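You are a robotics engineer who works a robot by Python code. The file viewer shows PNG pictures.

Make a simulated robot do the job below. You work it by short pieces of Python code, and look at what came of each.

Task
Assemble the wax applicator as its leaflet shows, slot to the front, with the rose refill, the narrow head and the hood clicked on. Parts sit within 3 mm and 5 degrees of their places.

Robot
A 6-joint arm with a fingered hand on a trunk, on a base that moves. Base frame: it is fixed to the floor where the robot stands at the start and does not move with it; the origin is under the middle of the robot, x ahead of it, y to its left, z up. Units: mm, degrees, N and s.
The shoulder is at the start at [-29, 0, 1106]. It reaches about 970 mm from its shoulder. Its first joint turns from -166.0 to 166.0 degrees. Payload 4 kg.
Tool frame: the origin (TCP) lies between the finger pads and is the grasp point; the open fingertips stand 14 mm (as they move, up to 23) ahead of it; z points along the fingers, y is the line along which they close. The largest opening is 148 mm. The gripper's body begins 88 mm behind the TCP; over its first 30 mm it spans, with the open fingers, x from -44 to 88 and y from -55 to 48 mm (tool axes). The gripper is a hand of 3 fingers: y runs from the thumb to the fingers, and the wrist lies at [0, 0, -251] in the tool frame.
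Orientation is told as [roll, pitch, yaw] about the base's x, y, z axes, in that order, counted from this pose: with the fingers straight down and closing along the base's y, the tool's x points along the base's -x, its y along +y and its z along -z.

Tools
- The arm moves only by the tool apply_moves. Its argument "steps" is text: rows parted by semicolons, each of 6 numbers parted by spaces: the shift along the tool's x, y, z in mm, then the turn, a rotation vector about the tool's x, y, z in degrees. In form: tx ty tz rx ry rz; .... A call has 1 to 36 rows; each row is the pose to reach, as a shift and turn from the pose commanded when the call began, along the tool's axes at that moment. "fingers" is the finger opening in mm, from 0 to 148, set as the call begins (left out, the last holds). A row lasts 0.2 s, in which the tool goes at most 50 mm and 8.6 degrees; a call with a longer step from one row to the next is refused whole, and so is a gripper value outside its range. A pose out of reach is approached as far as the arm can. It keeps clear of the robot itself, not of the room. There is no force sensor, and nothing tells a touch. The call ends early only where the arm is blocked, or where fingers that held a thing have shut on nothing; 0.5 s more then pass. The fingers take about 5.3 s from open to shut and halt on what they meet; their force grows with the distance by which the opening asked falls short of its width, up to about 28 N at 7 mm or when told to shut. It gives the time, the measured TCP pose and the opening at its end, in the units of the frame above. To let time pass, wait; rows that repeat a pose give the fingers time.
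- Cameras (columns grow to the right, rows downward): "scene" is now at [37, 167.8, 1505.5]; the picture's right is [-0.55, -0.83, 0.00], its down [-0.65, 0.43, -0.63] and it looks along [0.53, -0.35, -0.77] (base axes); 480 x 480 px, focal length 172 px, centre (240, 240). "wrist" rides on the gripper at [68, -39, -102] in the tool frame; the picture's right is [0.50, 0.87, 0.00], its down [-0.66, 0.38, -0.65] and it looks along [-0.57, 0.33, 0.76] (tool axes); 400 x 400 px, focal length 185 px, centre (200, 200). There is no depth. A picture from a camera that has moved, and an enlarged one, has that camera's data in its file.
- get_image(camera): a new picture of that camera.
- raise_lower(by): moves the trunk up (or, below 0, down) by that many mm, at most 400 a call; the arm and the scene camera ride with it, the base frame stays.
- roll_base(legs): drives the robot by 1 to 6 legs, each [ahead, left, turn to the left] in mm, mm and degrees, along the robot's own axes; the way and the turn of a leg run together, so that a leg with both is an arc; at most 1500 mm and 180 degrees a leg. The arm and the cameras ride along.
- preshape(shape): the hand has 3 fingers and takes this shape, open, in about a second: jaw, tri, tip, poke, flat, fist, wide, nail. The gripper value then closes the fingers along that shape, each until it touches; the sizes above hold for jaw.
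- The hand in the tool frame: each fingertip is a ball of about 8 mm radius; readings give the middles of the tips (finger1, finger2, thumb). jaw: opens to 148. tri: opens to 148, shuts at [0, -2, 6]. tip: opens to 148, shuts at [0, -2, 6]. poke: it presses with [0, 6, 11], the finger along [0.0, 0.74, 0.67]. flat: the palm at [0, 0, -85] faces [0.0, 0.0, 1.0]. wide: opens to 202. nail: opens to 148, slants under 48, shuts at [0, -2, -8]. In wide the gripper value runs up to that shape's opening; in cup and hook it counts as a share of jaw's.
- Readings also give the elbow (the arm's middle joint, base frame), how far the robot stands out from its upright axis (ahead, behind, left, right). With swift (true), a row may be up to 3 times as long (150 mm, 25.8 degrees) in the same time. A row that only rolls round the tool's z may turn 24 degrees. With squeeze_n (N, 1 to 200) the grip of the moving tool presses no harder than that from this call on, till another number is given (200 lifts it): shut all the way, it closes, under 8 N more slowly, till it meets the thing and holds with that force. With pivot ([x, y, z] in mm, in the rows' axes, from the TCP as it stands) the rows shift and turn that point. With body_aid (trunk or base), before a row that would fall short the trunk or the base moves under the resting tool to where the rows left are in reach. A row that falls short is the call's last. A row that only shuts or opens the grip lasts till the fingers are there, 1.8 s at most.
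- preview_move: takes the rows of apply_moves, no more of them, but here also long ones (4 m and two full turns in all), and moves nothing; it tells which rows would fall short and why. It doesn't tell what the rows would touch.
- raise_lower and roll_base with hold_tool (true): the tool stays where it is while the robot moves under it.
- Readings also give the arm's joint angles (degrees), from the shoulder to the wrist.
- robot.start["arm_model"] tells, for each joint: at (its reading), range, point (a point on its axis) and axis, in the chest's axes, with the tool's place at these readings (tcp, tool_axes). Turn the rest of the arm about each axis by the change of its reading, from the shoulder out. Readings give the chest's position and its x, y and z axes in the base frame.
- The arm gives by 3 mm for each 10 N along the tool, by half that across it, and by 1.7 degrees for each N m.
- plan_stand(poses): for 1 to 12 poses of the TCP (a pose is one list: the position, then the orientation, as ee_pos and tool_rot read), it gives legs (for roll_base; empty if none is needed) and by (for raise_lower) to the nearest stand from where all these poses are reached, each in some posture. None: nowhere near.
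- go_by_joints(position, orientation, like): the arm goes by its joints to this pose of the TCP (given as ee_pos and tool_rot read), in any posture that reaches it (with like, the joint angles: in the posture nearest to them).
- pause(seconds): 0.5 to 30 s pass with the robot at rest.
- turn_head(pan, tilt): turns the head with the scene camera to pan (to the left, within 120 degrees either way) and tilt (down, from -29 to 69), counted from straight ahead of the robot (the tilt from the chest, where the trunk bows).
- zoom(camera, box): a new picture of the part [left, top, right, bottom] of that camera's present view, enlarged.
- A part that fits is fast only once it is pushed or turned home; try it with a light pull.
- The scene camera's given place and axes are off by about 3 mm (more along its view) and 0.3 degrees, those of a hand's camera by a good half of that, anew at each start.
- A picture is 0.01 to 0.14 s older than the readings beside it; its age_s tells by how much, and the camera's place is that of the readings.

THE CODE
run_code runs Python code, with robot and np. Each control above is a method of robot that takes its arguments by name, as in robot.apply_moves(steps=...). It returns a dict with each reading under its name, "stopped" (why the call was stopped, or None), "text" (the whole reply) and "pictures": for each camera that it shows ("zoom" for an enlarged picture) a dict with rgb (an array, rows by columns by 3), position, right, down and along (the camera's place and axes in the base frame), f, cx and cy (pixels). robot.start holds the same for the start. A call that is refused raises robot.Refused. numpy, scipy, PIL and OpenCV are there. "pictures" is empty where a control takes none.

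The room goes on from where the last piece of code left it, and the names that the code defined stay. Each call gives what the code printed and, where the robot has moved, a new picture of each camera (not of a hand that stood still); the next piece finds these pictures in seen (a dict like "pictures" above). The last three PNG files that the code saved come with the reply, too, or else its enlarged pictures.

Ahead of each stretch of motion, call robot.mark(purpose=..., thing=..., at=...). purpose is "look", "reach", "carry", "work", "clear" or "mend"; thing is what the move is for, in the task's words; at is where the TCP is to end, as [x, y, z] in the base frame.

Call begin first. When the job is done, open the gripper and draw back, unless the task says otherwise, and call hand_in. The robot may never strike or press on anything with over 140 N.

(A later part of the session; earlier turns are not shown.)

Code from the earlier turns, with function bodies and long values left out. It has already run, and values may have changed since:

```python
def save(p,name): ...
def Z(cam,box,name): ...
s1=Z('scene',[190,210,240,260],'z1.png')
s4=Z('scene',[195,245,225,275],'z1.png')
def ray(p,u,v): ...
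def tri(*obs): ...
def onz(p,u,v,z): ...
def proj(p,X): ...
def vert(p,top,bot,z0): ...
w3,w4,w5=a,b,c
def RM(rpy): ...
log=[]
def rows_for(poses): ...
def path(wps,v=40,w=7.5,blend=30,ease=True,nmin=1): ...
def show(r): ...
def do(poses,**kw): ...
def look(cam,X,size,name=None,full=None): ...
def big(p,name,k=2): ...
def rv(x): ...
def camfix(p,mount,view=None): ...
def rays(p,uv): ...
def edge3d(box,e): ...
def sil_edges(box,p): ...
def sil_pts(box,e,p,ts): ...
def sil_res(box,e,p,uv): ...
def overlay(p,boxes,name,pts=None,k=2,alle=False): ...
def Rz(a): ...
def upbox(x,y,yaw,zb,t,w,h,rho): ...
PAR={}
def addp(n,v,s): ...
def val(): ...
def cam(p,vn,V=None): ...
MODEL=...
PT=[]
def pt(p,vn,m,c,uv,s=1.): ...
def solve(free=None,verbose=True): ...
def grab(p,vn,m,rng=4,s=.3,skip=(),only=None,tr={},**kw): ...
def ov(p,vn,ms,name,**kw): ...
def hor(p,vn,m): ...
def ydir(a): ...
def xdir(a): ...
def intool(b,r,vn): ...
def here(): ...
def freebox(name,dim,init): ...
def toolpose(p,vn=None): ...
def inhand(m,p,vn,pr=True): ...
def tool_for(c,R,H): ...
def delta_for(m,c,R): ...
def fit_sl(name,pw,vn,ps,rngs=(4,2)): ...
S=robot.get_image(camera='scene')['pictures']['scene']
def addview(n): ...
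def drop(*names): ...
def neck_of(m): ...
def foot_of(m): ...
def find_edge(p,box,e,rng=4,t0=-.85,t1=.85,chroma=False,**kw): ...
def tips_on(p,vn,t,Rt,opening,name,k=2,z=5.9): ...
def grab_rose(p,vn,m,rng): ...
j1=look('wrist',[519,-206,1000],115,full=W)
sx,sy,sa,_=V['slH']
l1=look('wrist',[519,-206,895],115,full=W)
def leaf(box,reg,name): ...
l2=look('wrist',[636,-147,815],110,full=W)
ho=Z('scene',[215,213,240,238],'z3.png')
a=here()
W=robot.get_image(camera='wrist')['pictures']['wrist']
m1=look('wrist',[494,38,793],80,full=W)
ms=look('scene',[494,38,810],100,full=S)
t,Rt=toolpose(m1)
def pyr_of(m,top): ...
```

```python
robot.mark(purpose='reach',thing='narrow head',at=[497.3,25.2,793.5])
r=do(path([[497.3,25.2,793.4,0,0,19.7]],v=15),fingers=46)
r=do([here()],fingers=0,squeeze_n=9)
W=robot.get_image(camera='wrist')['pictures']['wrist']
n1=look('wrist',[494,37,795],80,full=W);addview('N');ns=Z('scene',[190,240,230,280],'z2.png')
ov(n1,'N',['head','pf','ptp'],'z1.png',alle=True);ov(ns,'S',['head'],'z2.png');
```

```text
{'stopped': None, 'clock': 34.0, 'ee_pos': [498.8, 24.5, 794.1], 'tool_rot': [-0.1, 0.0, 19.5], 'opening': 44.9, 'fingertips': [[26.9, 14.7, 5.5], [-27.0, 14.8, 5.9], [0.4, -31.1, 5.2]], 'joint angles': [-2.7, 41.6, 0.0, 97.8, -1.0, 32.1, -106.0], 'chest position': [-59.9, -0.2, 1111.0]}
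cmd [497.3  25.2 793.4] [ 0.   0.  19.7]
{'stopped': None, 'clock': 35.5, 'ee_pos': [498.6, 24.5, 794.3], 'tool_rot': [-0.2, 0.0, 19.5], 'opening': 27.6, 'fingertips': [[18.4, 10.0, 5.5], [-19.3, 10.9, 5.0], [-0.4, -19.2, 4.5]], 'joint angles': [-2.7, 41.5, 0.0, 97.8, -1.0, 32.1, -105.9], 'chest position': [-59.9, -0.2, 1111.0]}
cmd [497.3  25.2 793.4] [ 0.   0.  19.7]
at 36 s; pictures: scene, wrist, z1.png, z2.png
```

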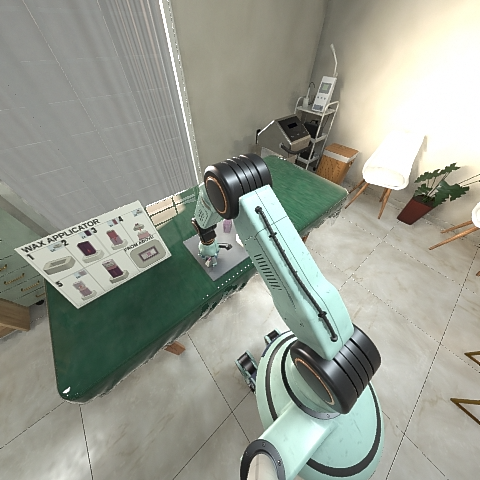

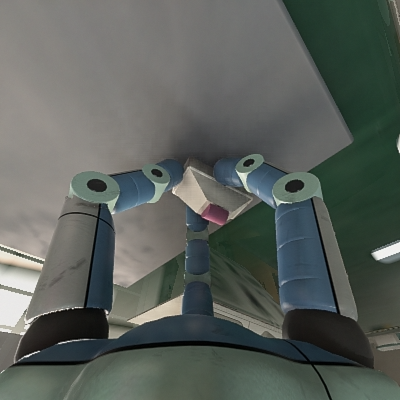

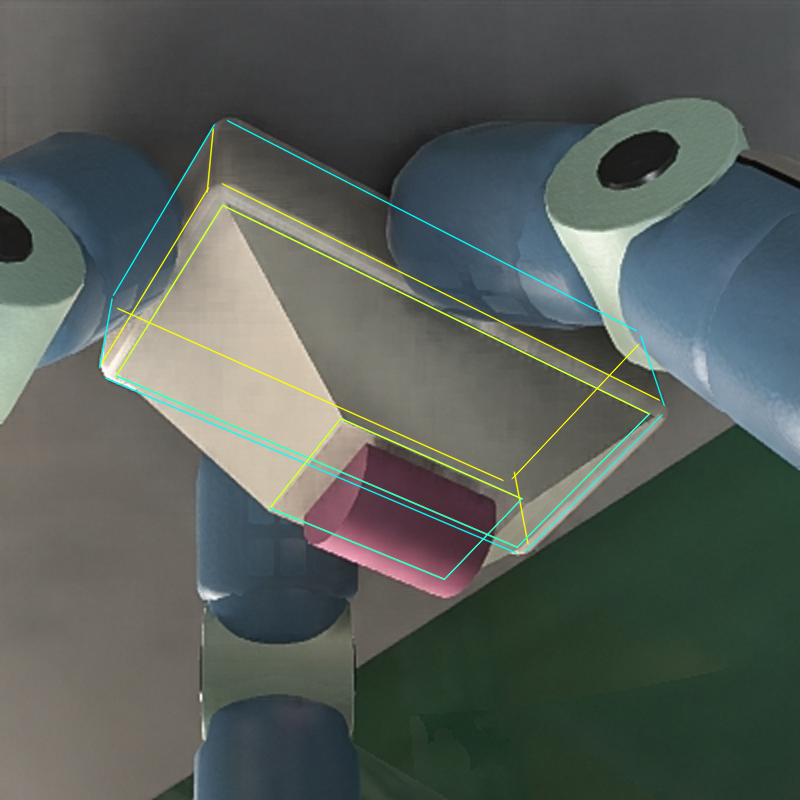

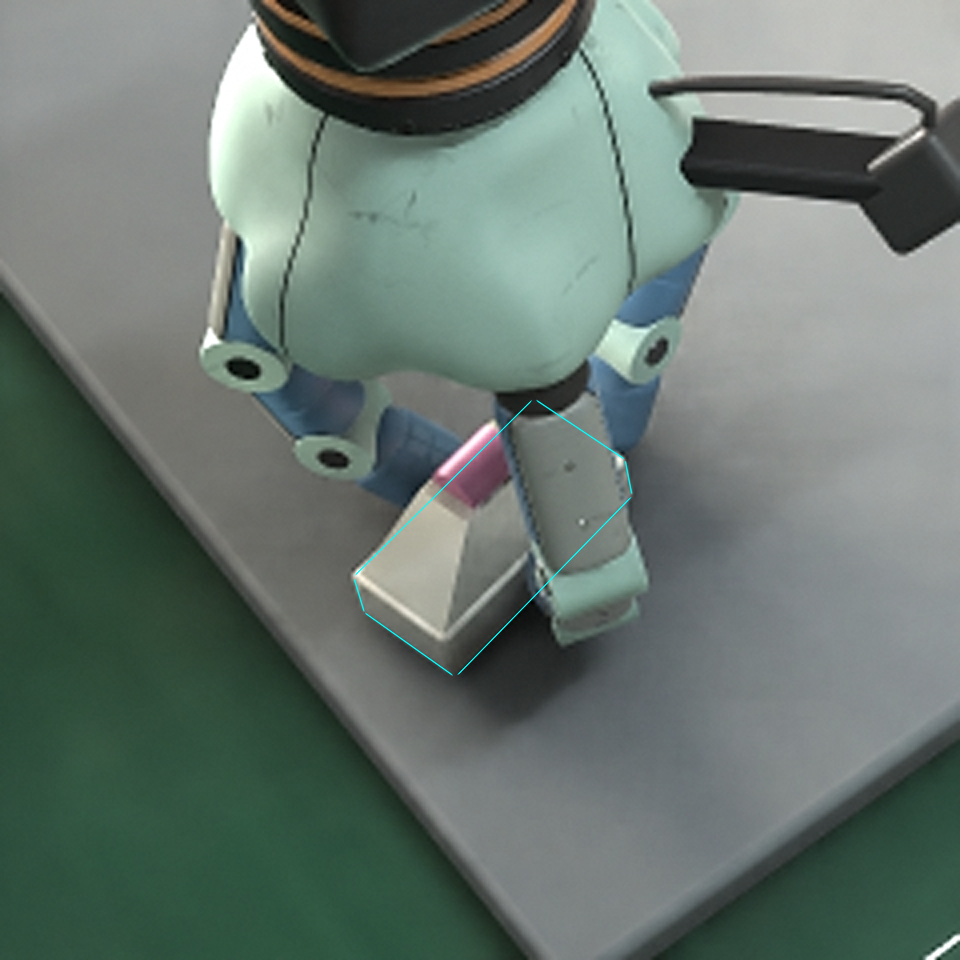

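```python
H=inhand('head',n1,'N');N0=W
V=val();T=tool_for([sx,sy,938+7],Rz(sa),H);print(T)
robot.mark(purpose='carry',thing='narrow head onto the refill',at=[float(T[0]),float(T[1]),933])
a=here();a[2]+=14
r=do([here()+[0,0,6,0,0,0],a])
W=robot.get_image(camera='wrist')['pictures']['wrist']
def roller(W):
    f=W['rgb'][185:240,185:245].astype(float);m=(f[...,0]-f[...,1]>25);yy,xx=np.nonzero(m);return np.array([xx.mean(),yy.mean()]),m.sum()
print(roller(N0),roller(W))
if np.linalg.norm(roller(N0)[0]-roller(W)[0])<2 and r['opening']>24:
    r=do(path([[499,15,900,0,0,18],[510,-100,975,0,0,12],[T[0],T[1],972,*T[3:]],T],v=36,w=8,blend=45))
    W=robot.get_image(camera='wrist')['pictures']['wrist'];o0=W
    o1=look('wrist',[519,-206,935],90,full=W);addview('O');os_=look('scene',[519,-206,920],200,full=S)
    t,Rt=toolpose(o1);freebox('heO','hdim',(t+Rt@H[0],Rt@H[1]));MODEL['pfO']=pyr_of('heO',0);MODEL['ptO']=pyr_of('heO',1)
    freebox('roO','rdim',(np.array([sx,sy,860.5]),Rz(sa)));MODEL['neO']=neck_of('roO')
    ov(o1,'O',['heO','pfO','ptO','roO','neO','slH'],'z1.png');ov(os_,'S',['heO','roO','slH'],'z2.png');big(o1,'z3.png',3)
```

```text
tool [498.1  25.3 794.5] [-0.19  0.05 19.51] | in hand c [-0.43 12.85  8.83] rot [-0.19 -0.05 -0.1 ] top [-0.4 12.8  1.8] bottom [-0.4 12.9 15.9]
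[ 520.08394786 -218.37569076  953.87057283   -0.19309039    0.05124141
    5.96684658]
{'stopped': None, 'clock': 36.3, 'ee_pos': [498.0, 24.7, 806.6], 'tool_rot': [-0.2, 0.0, 19.5], 'opening': 27.2, 'fingertips': [[19.2, 9.9, 5.8], [-19.3, 10.9, 5.0], [-0.4, -19.2, 4.5]], 'joint angles': [-2.7, 39.9, 0.0, 98.2, -1.0, 33.3, -106.0], 'chest position': [-60.0, -0.2, 1111.0]}
cmd [497.3  25.2 807.4] [ 0.   0.  19.7]
(array([29.00815217, 29.6576087 ]), np.int64(368)) (array([29.51612903, 29.11143695]), np.int64(341))
{'stopped': None, 'clock': 39.1, 'ee_pos': [520.6, -220.1, 955.3], 'tool_rot': [-0.2, 0.2, 6.1], 'opening': 27.3, 'fingertips': [[18.9, 10.3, 6.2], [-19.3, 10.9, 5.0], [-0.5, -19.5, 4.9]], 'joint angles': [22.5, 34.2, 0.0, 80.2, 3.7, 57.7, -120.4], 'chest position': [-59.7, -0.2, 1111.0]}
cmd [ 520.1 -218.4  953.9] [-0.19  0.05  5.97]
at 39 s; pictures: scene, wrist, z1.png, z2.png, z3.png
```

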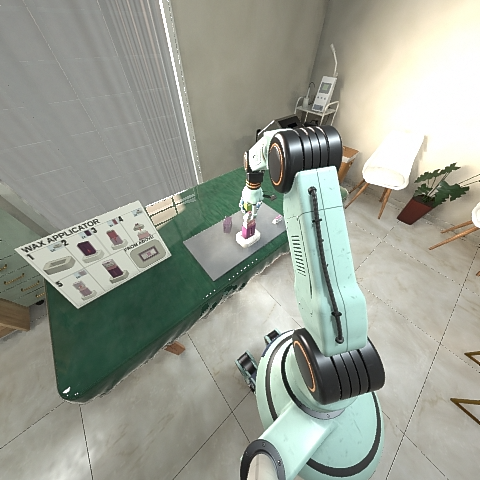

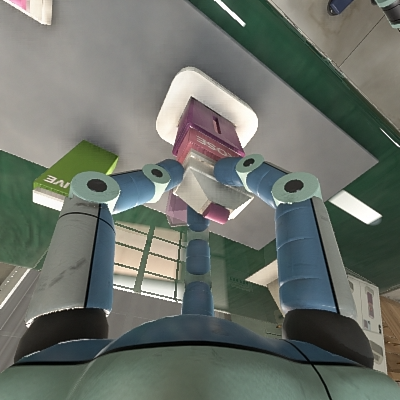

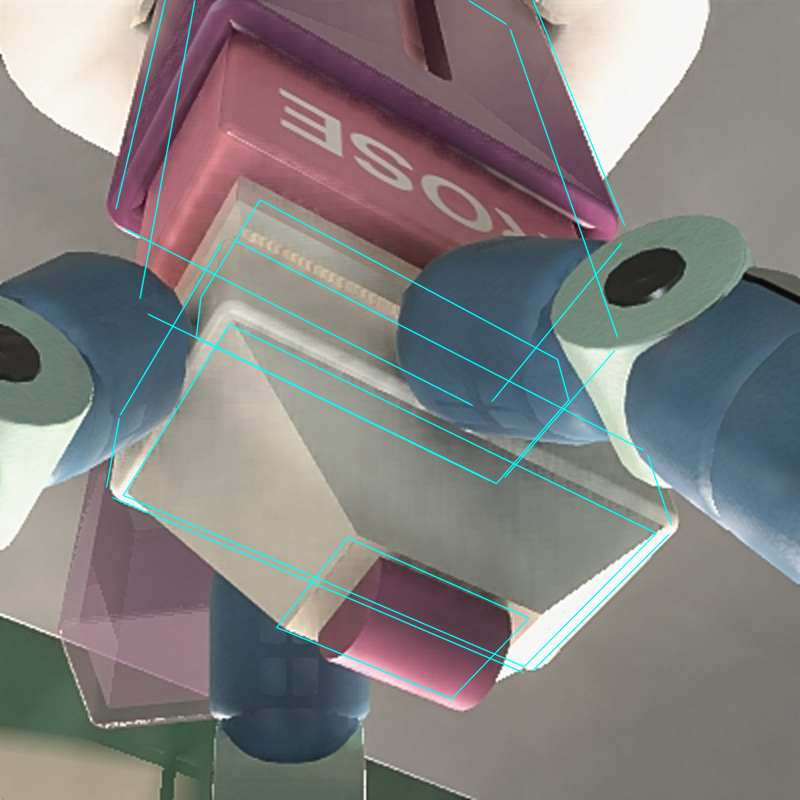

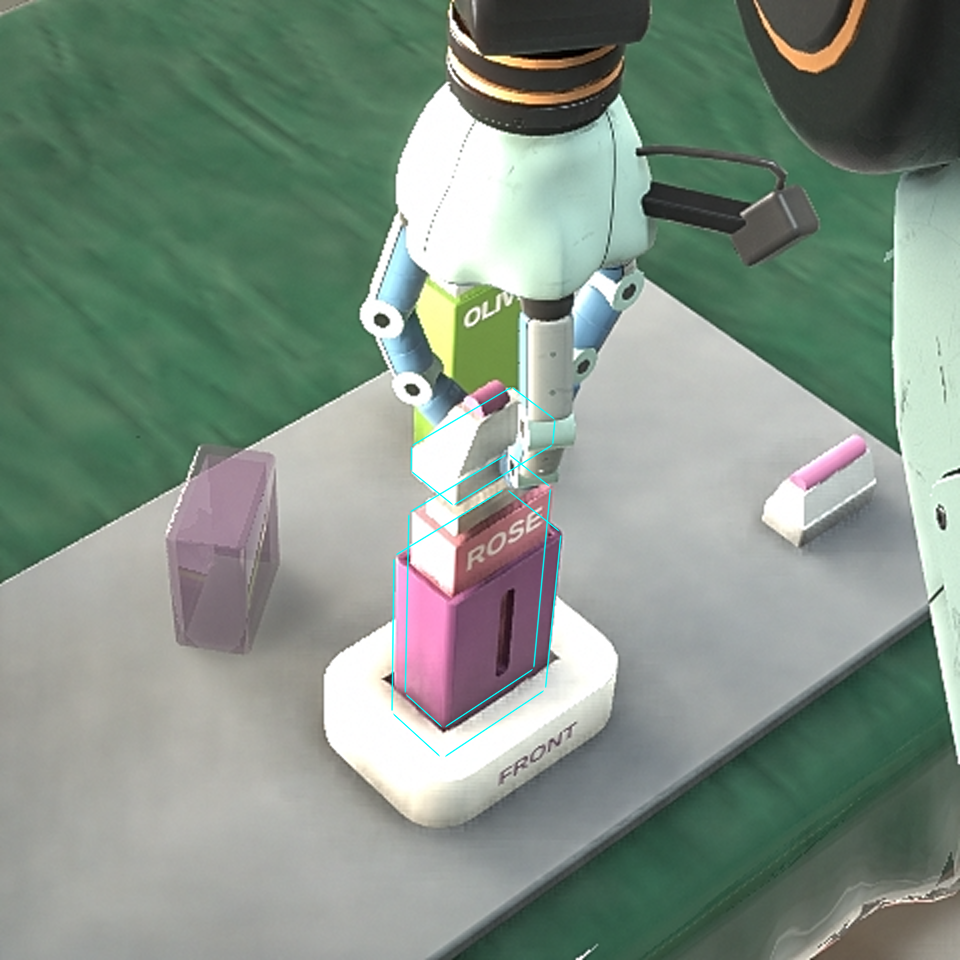

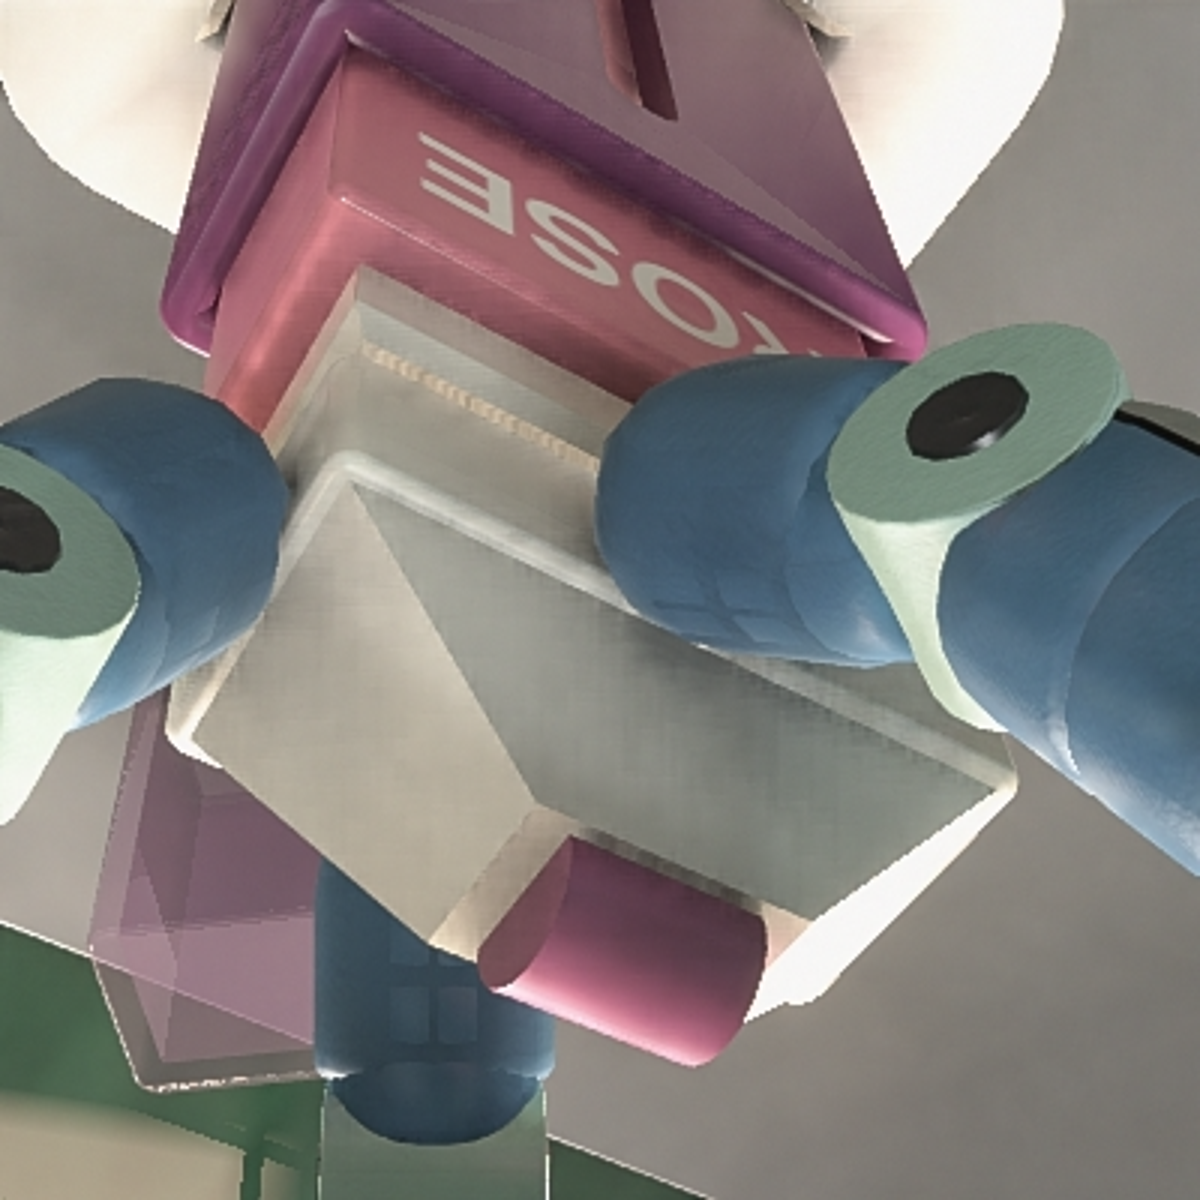

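```python
o2=Z('wrist',[155,70,255,170],'z2.png')
for m,c,uv in [('pfO',(-1,-1,0),(351,481)),('pfO',(1,-1,0),(193,737)),('pfO',(-1,1,0),(996,790)),('ptO',(-1,-1,0),(535,802)),('ptO',(1,-1,0),(428,941)),('ptO',(-1,1,0),(811,920))]: pt(o1,'O',m,c,np.array(uv)/3,.7)
drop('roO');addp('roO',[sx,sy,sa,803.3],[2,2,1,3]);MODEL['roO']=lambda V:upbox(*V['roO'],*V['rdim']);MODEL['ftO']=foot_of('roO')
addp('slO',[sx,sy,sa],[1.5,1.5,1]);MODEL['slO']=lambda V:upbox(*V['slO'],V['slH'][3],*V['sdim'])
pt(o1,'O','ftO',(-1,-1,-1),(120,88.7),1.5);pt(o1,'O','rim',(1,-1,1),(65,13),1.2);pt(o1,'O','rim',(-1,1,1),(284.3,12.3),1.5)
MODEL['ftJ']=foot_of('roJ');pt(j1,'J','ftJ',(-1,-1,-1),(143.5,195),1.2)
solve(verbose=False)
for rng in (5,3):
    grab(o1,'O','slO',rng,.15,only=[(1,-1,0),(-1,1,0),(1,0,1)],tr={(-1,1,0):(-.2,.9),(1,-1,0):(-.2,.9),(1,0,1):(-1,-.88)},chroma=True)
    grab(o1,'O','roO',rng,.2,only=[(1,-1,0)],tr={(1,-1,0):(.75,.83)},chroma=True)
    grab(os_,'S','slO',3,.4,only=[(1,1,0),(-1,-1,0)],tr={(1,1,0):(-.2,.9),(-1,-1,0):(-.2,.9)},chroma=True)
    grab(os_,'S','roO',3,.4,only=[(-1,-1,0)],tr={(-1,-1,0):(.7,.95)},chroma=True)
    solve(verbose=False)
V=val();print({k:np.round(V[k],2) for k in ('slH','slO','roO','heO','O','pyr','hdim','nfoot')})
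H=inhand('heO',o1,'O');b=MODEL['heO'](val());print('bottom',b[0]-b[1][:,2]*b[2][2])
ov(o1,'O',['heO','pfO','ptO','roO','ftO','slO'],'z1.png',k=3,alle=True)
oz=Z('scene',[236,205,264,233],'z2.png');ov(oz,'S',['heO','roO','slO'],'z2.png');
```

```text
{'slH': array([ 519.23, -205.78,    6.09,  789.08]), 'slO': array([ 519.02, -206.6 ,    6.89]), 'roO': array([ 518.94, -206.6 ,    6.29,  803.83]), 'heO': array([ 518.39, -205.46,  946.92,   -0.66,   -0.08,    6.72]), 'O': array([-0.03,  0.42,  0.1 ,  0.05, -0.  ,  0.05]), 'pyr': array([22.84, 50.47, 12.93, 19.89, 16.21]), 'hdim': array([25.75, 54.  , 14.04,  0.94]), 'nfoot': array([17.23, 46.21])}
tool [ 520.6 -218.1  955.4] [-0.22  0.13  6.32] | in hand c [ 0.83 12.88  8.43] rot [ 0.45 -0.22 -0.4 ] top [ 0.9 12.9  1.4] bottom [ 0.8 12.8 15.5]
bottom [ 518.41133548 -205.53466789  939.89853757]
at 39 s; pictures: z1.png, z2.png
```

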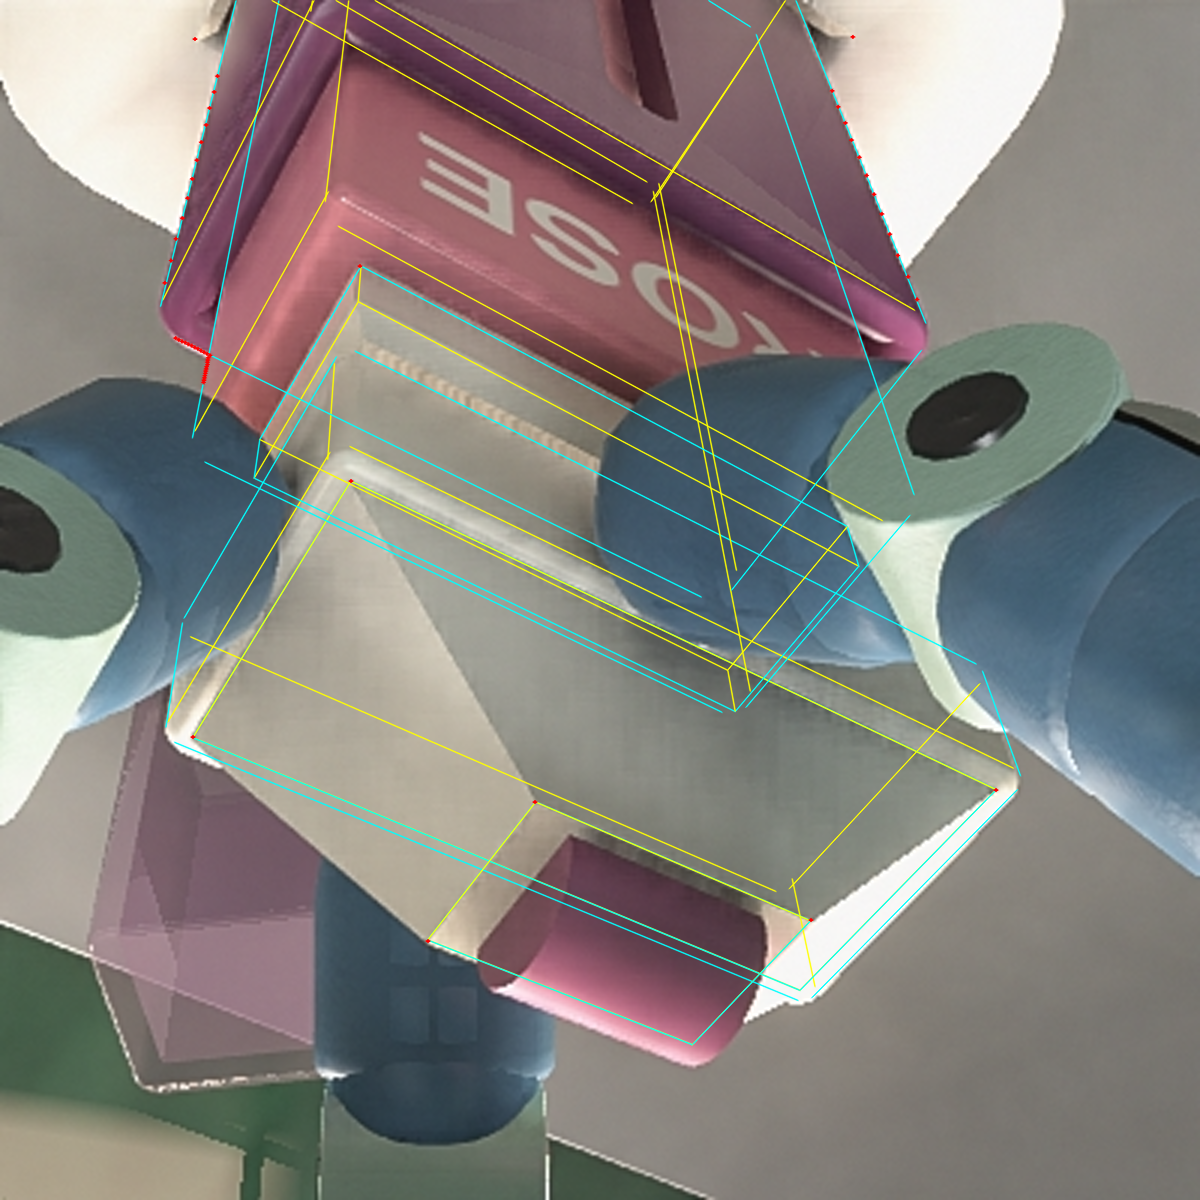

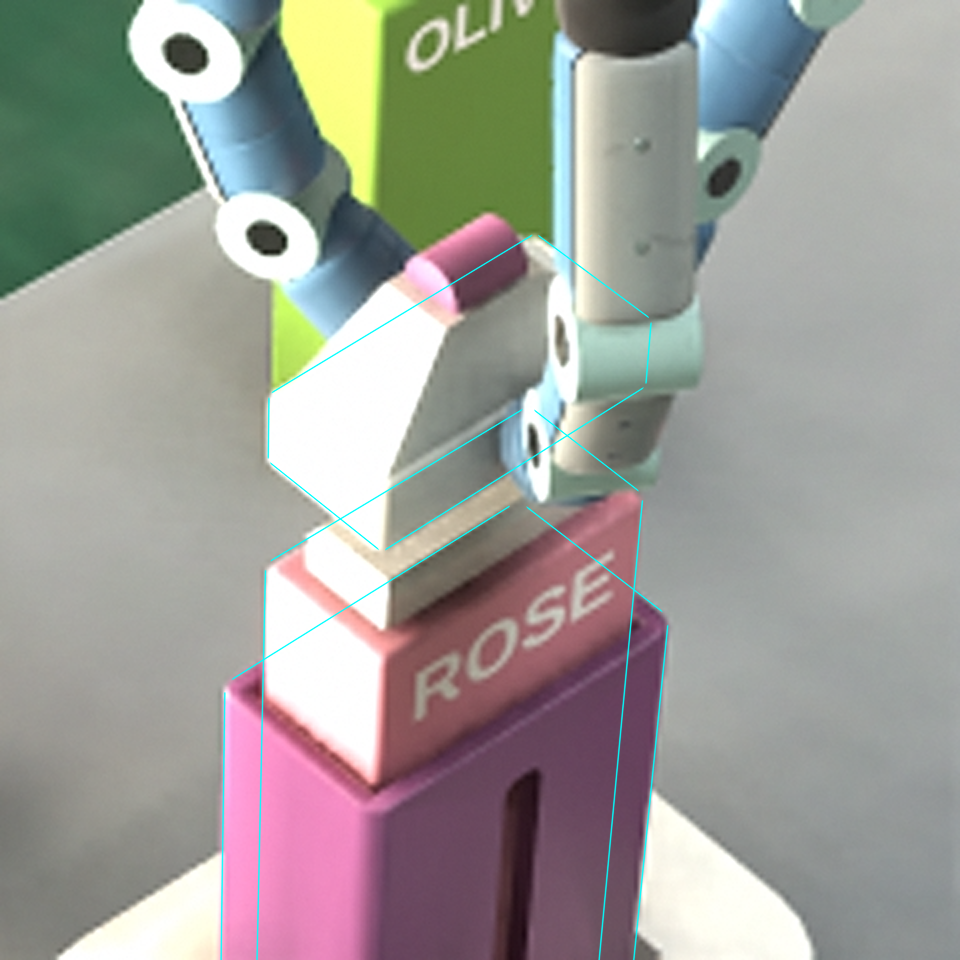

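```python
V=val();rx,ry,ra,rz=V['roO'];zt=rz+V['rdim'][2]
T1=delta_for('heO',[rx,ry,931+7],Rz(ra+.2));T2=delta_for('heO',[rx,ry,zt-1.5+7],Rz(ra+.2));print(T1,T2,zt)
r=do(path([T1,T2],v=4.5,w=1,blend=2))
W=robot.get_image(camera='wrist')['pictures']['wrist']
p1=look('wrist',[519,-206,915],90,full=W);addview('P');pz=Z('scene',[236,208,264,236],'z2.png')
t,Rt=toolpose(p1);print(t);freebox('heP','hdim',(t+Rt@H[0],Rt@H[1]));MODEL['pfP']=pyr_of('heP',0);MODEL['ptP']=pyr_of('heP',1);print(PAR['heP'][0])
MODEL['heGoal']=lambda V:upbox(*V['roO'][:3],V['roO'][3]+V['rdim'][2],*V['hdim'])
big(p1,'z1.png',3);ov(pz,'S',['heGoal','slO'],'z2.png');
```

```text
[ 520.60403325 -219.6090065   944.80191664    0.46919353    0.14315591
    5.73792309] [ 520.60403325 -219.6090065   930.13480892    0.46919353    0.14315591
    5.73792309] 917.8328922889019
{'stopped': None, 'clock': 40.8, 'ee_pos': [521.4, -220.3, 933.9], 'tool_rot': [0.4, 0.0, 5.7], 'opening': 27.4, 'fingertips': [[17.9, 9.9, 5.2], [-19.3, 10.9, 5.0], [0.0, -20.2, 5.9]], 'joint angles': [22.6, 36.2, 0.0, 80.3, 4.5, 56.0, -120.7], 'chest position': [-58.9, -0.9, 1110.3]}
cmd [ 520.6 -219.6  930.1] [0.47 0.14 5.74]
[ 521.32654857 -218.78516358  934.62836213]
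[ 519.18894533 -205.98839627  926.29406413   -0.01752458   -0.16521894
    6.19061126]
at 41 s; pictures: scene, wrist, z1.png, z2.png
```

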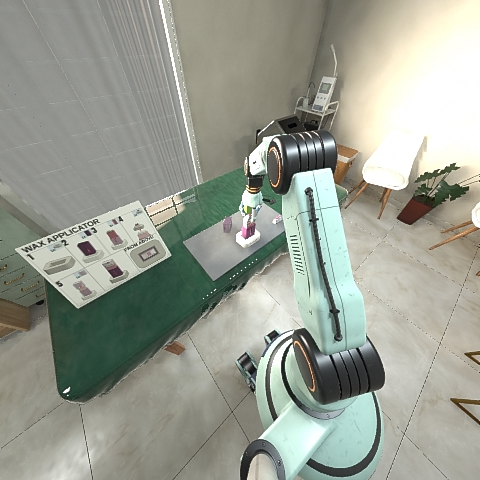

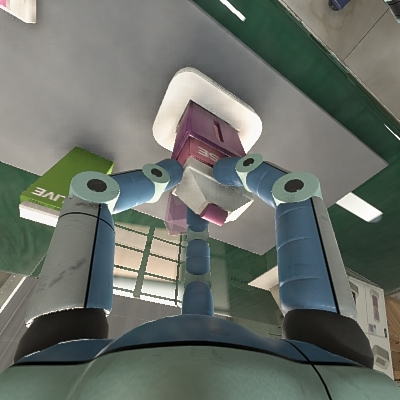

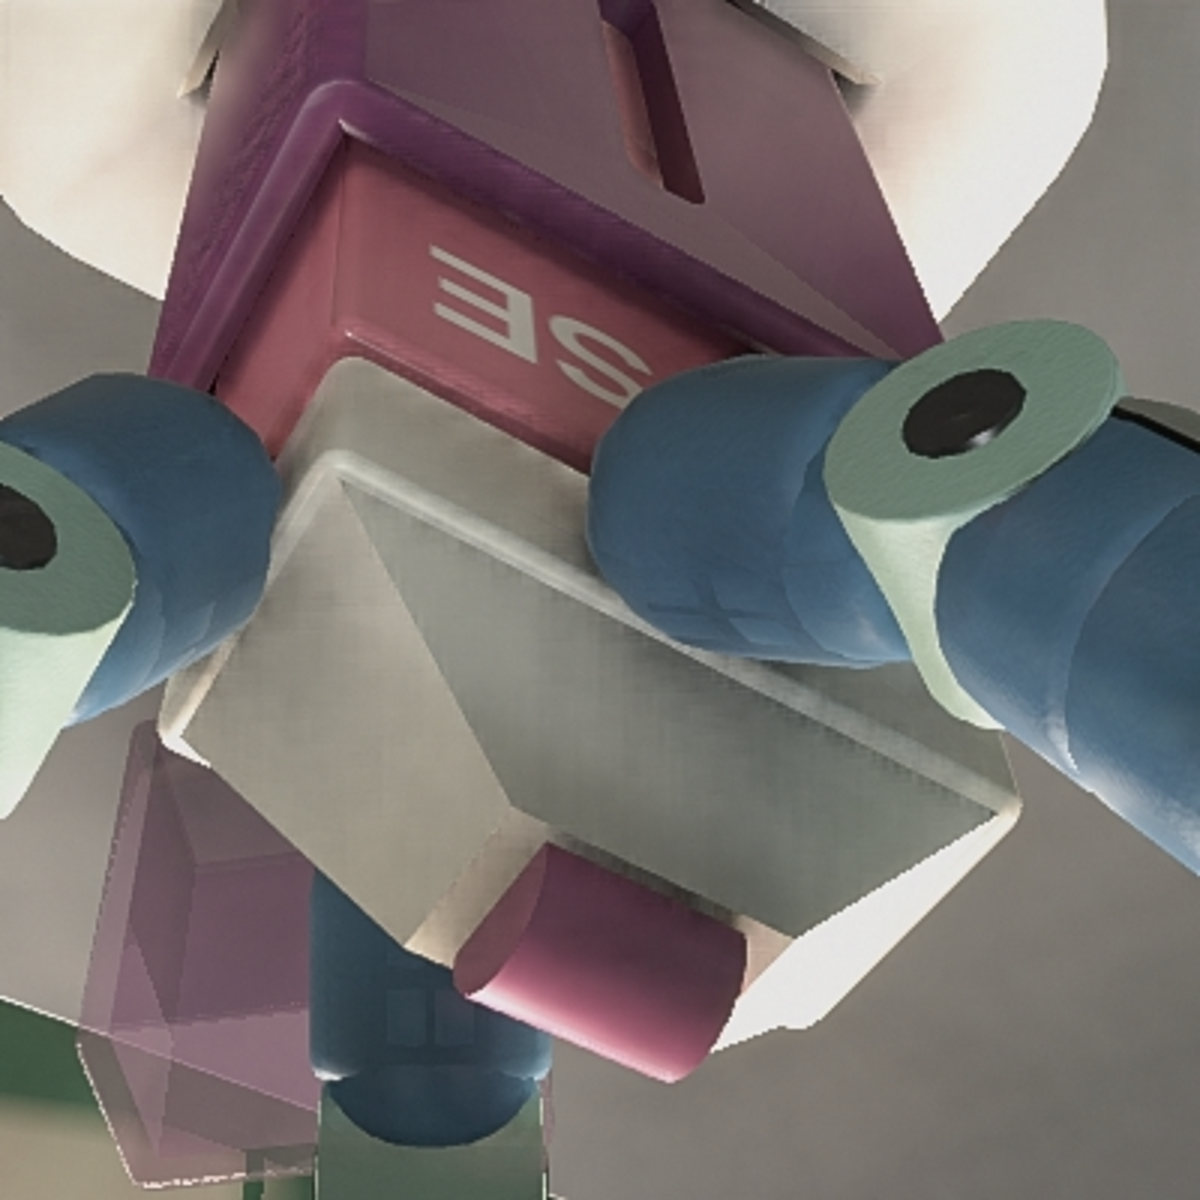

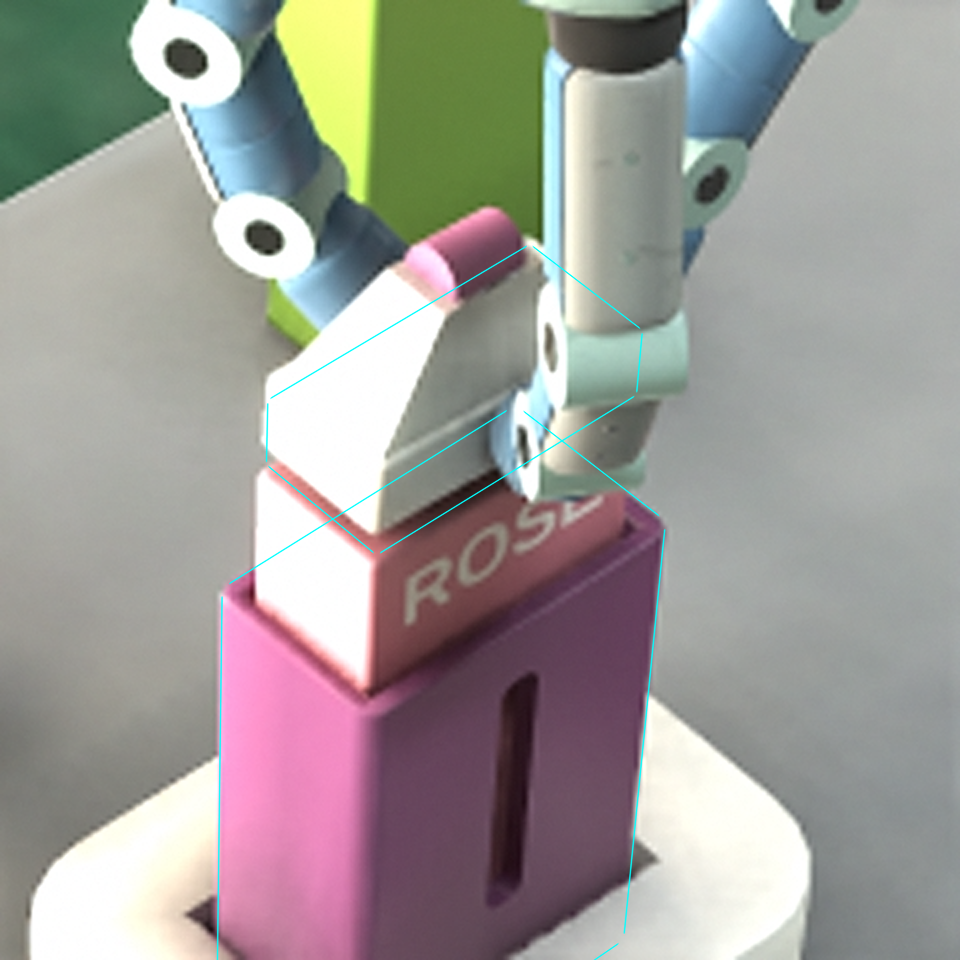

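```python
for m,c,uv in [('pfP',(-1,-1,0),(341,478)),('pfP',(1,-1,0),(184,737)),('pfP',(-1,1,0),(999,812)),('ptP',(-1,-1,0),(511,804)),('ptP',(1,-1,0),(404,946)),('ptP',(-1,1,0),(793,938))]: pt(p1,'P',m,c,np.array(uv)/3,.7)
pt(p1,'P','rim',(1,-1,1),(176/3,98/3),1.2);pt(p1,'P','rim',(-1,1,1),(884/3,84/3),1.5)
solve(['heP','P']);inhand('heP',p1,'P');b=MODEL['heP'](val())
print([np.round(b[0]+b[1]@(np.array(c)*b[2]),1) for c in [(0,0,-1),(0,1,-1),(0,-1,-1)]]);print(r['text'])
print(pz['position'],pz['along'],oz['position'],oz['along'])
ov(pz,'S',['heP','slO','roO'],'z2.png');ov(p1,'P',['heP','slO','roO'],'z1.png');
```

```text
edge S slH (1, 1, 0) 12 -0.53 0.24
heP [ 519.16 -206.38  927.91    3.18    0.2     6.46] +- [0.42 0.4  0.68 0.34 0.44 0.28]
P [ 0.07 -0.   -0.12 -0.01 -0.01 -0.  ] +- [0.51 0.51 0.64 0.12 0.12 0.14]
cost 59.680324669078054
tool [ 521.4 -218.8  934.5] [0.42 0.05 5.79] | in hand c [ 0.98 12.54  6.69] rot [-2.76  0.17 -0.66] top [ 1.  12.2 -0.3] bottom [ 1.  12.9 13.7]
[array([ 519.1, -206. ,  920.9]), array([ 516.1, -179.2,  922.4]), array([ 522.1, -232.8,  919.4])]
clock: 40.8
ee_pos: [521.4, -220.3, 933.9]
tool_rot: [0.4, 0.0, 5.7]
opening: 27.4
shape: jaw
fingertips: [[17.9, 9.9, 5.2], [-19.3, 10.9, 5.0], [0.0, -20.2, 5.9]]
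joint angles: [22.6, 36.2, 0.0, 80.3, 4.5, 56.0, -120.7]
elbow: [243.9, -95.5, 1348.5]
joints allow a turn about the tool's z of: [290.0, -50.0]
trunk travel left (down, up): [-257.0, 60.0]
robot x, y, heading: [2.3, -1.3, -0.2]
stands out: [579.0, 290.0, 357.0, 288.0]
chest position: [-58.9, -0.9, 1110.3]
chest axes: [[0.989, -0.0001, -0.1482], [0.0001, 1.0, 0.0], [0.1482, 0.0, 0.989]]
head pan, tilt: [-33.5, 50.7]
[  36.2  167.9 1505.6] [ 0.528  -0.3499 -0.7738] [  37.3  167.9 1505.5] [ 0.5274 -0.3498 -0.7742]
at 41 s; pictures: z2.png, z1.png
```

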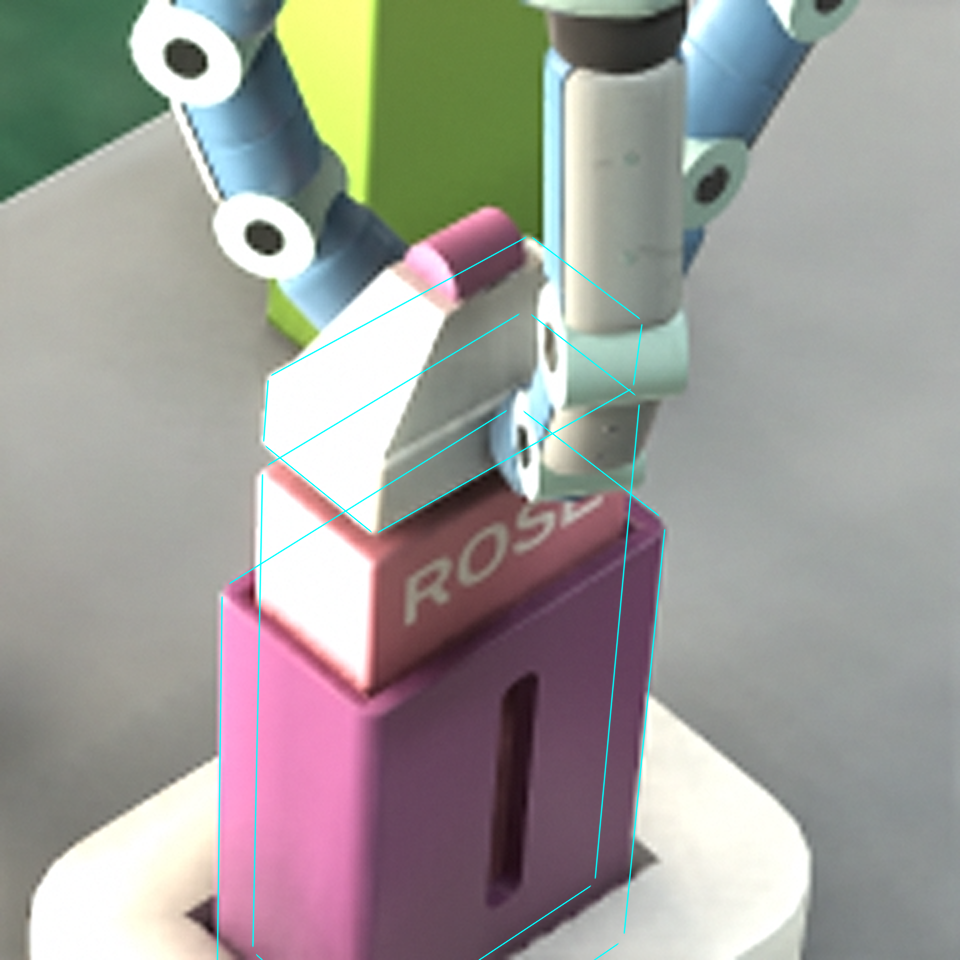

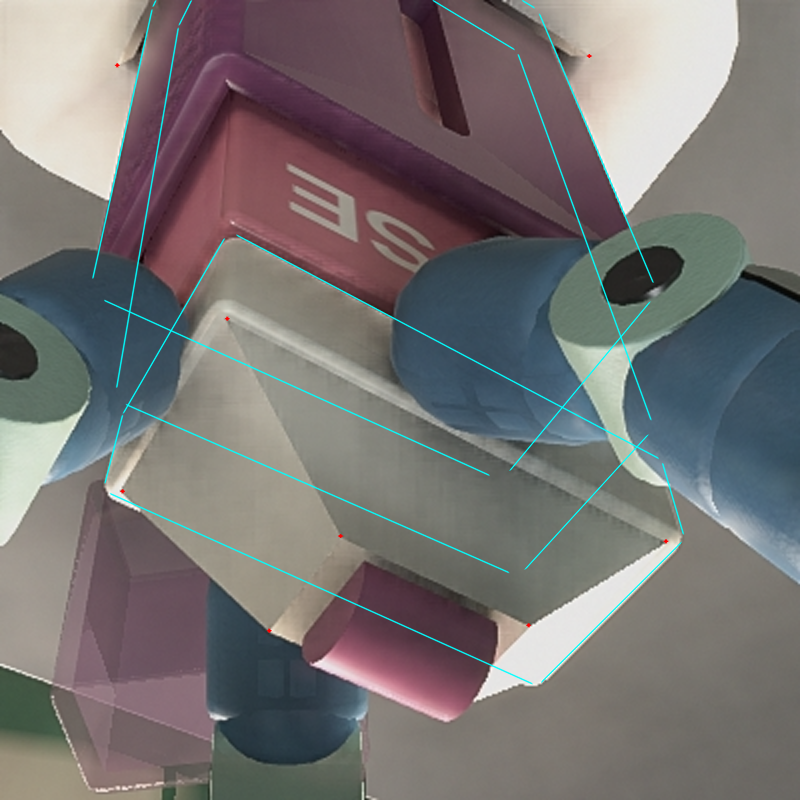

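```python
robot.mark(purpose='work',thing='press the narrow head home on the refill',at=[520.4,-219.3,925.5])
b=MODEL['heP'](val())
T=delta_for('heP',[519.1,-206.3,b[0][2]-5.5],Rz(6.4));print(T)
r=do(path([T],v=1.5,w=1),fingers=0,squeeze_n=20)
W=robot.get_image(camera='wrist')['pictures']['wrist']
q1=look('wrist',[519,-206,915],90,full=W);addview('Q');qz=Z('scene',[236,208,264,236],'z2.png')
t,Rt=toolpose(q1);print(t)
big(q1,'z1.png',3);ov(qz,'S',['heGoal','slO'],'z2.png');
```

```text
[ 520.51053252 -219.38654111  925.36922412   -2.70764164   -0.09230523
    5.68532284]
{'stopped': None, 'clock': 42.0, 'ee_pos': [520.6, -219.6, 930.8], 'tool_rot': [-2.5, -0.2, 5.7], 'opening': 27.5, 'fingertips': [[17.9, 9.9, 5.2], [-18.3, 10.0, 5.4], [-0.6, -18.4, 5.2]], 'joint angles': [21.5, 35.5, 0.0, 82.4, 1.2, 52.9, -117.8], 'chest position': [-59.0, -0.7, 1110.3]}
cmd [ 520.5 -219.4  925.4] [-2.71 -0.09  5.69]
[ 521.09146618 -220.40362054  931.09384789]
at 42 s; pictures: scene, wrist, z1.png, z2.png
```

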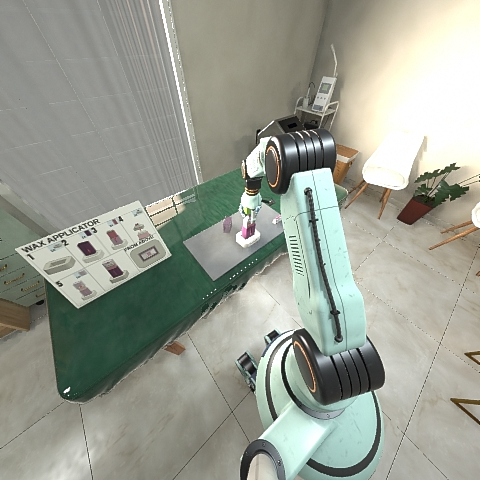

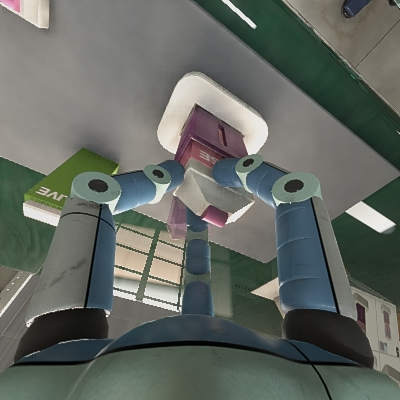

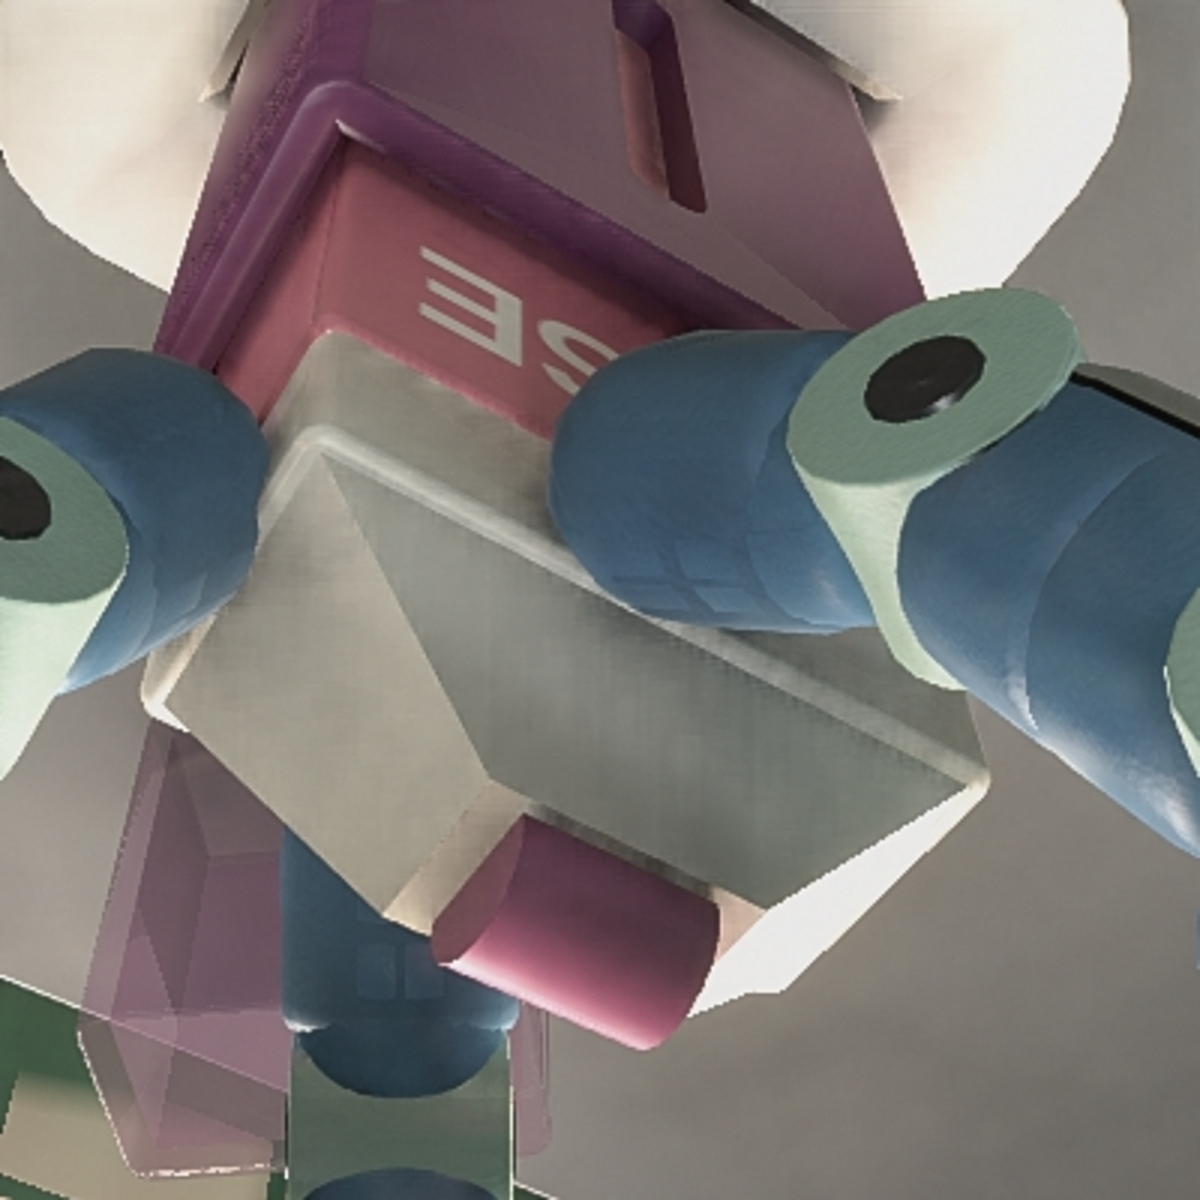

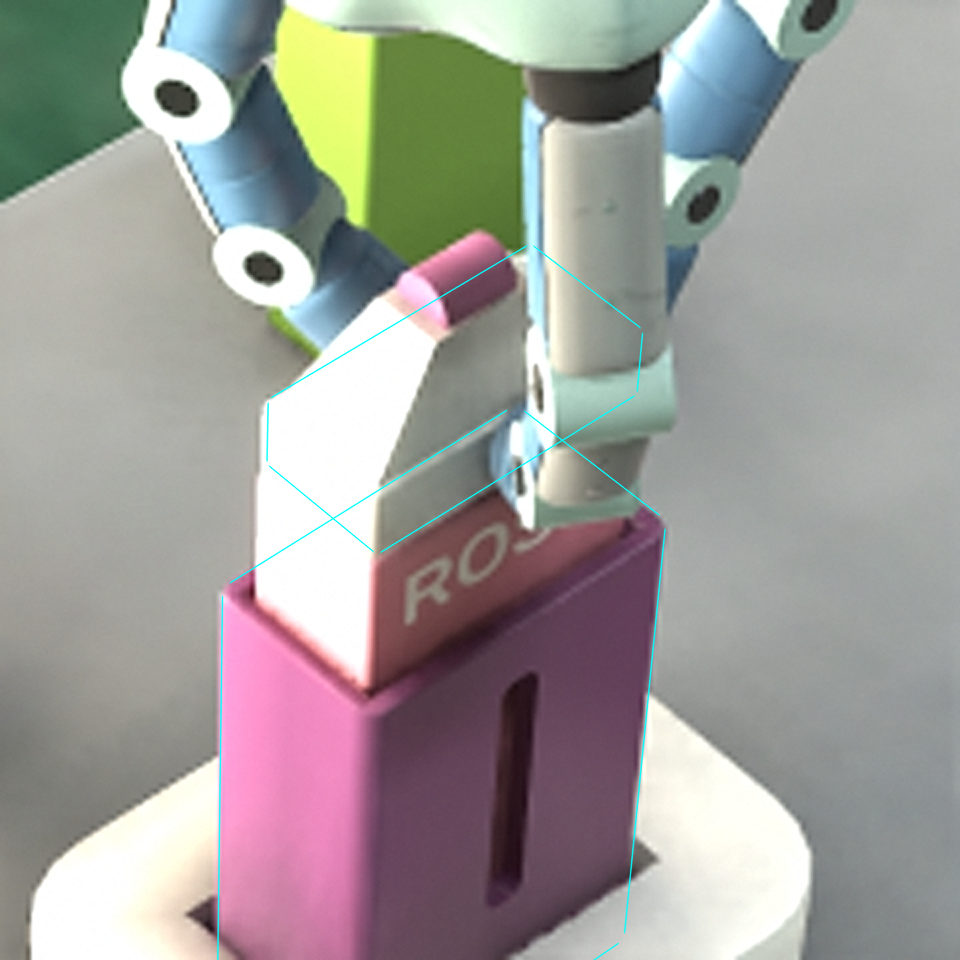

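```python
robot.mark(purpose='work',thing='light pull on the narrow head',at=[520.5,-219.4,936])
a=here();a[2]=936
r=do(path([a],v=4))
W=robot.get_image(camera='wrist')['pictures']['wrist']
r1=look('wrist',[519,-206,915],90,full=W);rz_=Z('scene',[236,208,264,236],'z2.png')
t,Rt=toolpose(r1);print(t)
big(r1,'z1.png',2);ov(rz_,'S',['heGoal','slO'],'z2.png');
```

```text
{'stopped': None, 'clock': 43.3, 'ee_pos': [521.2, -219.2, 934.6], 'tool_rot': [-2.5, -0.1, 5.7], 'opening': 27.0, 'fingertips': [[17.9, 9.9, 5.2], [-18.0, 11.1, 4.7], [-0.2, -17.6, 5.0]], 'joint angles': [21.4, 35.0, 0.0, 82.2, 1.2, 53.6, -117.7], 'chest position': [-59.5, -1.0, 1110.3]}
cmd [ 520.5 -219.4  936. ] [-2.71 -0.09  5.69]
[ 522.19953434 -218.12053569  935.10524377]
at 43 s; pictures: scene, wrist, z1.png, z2.png
```

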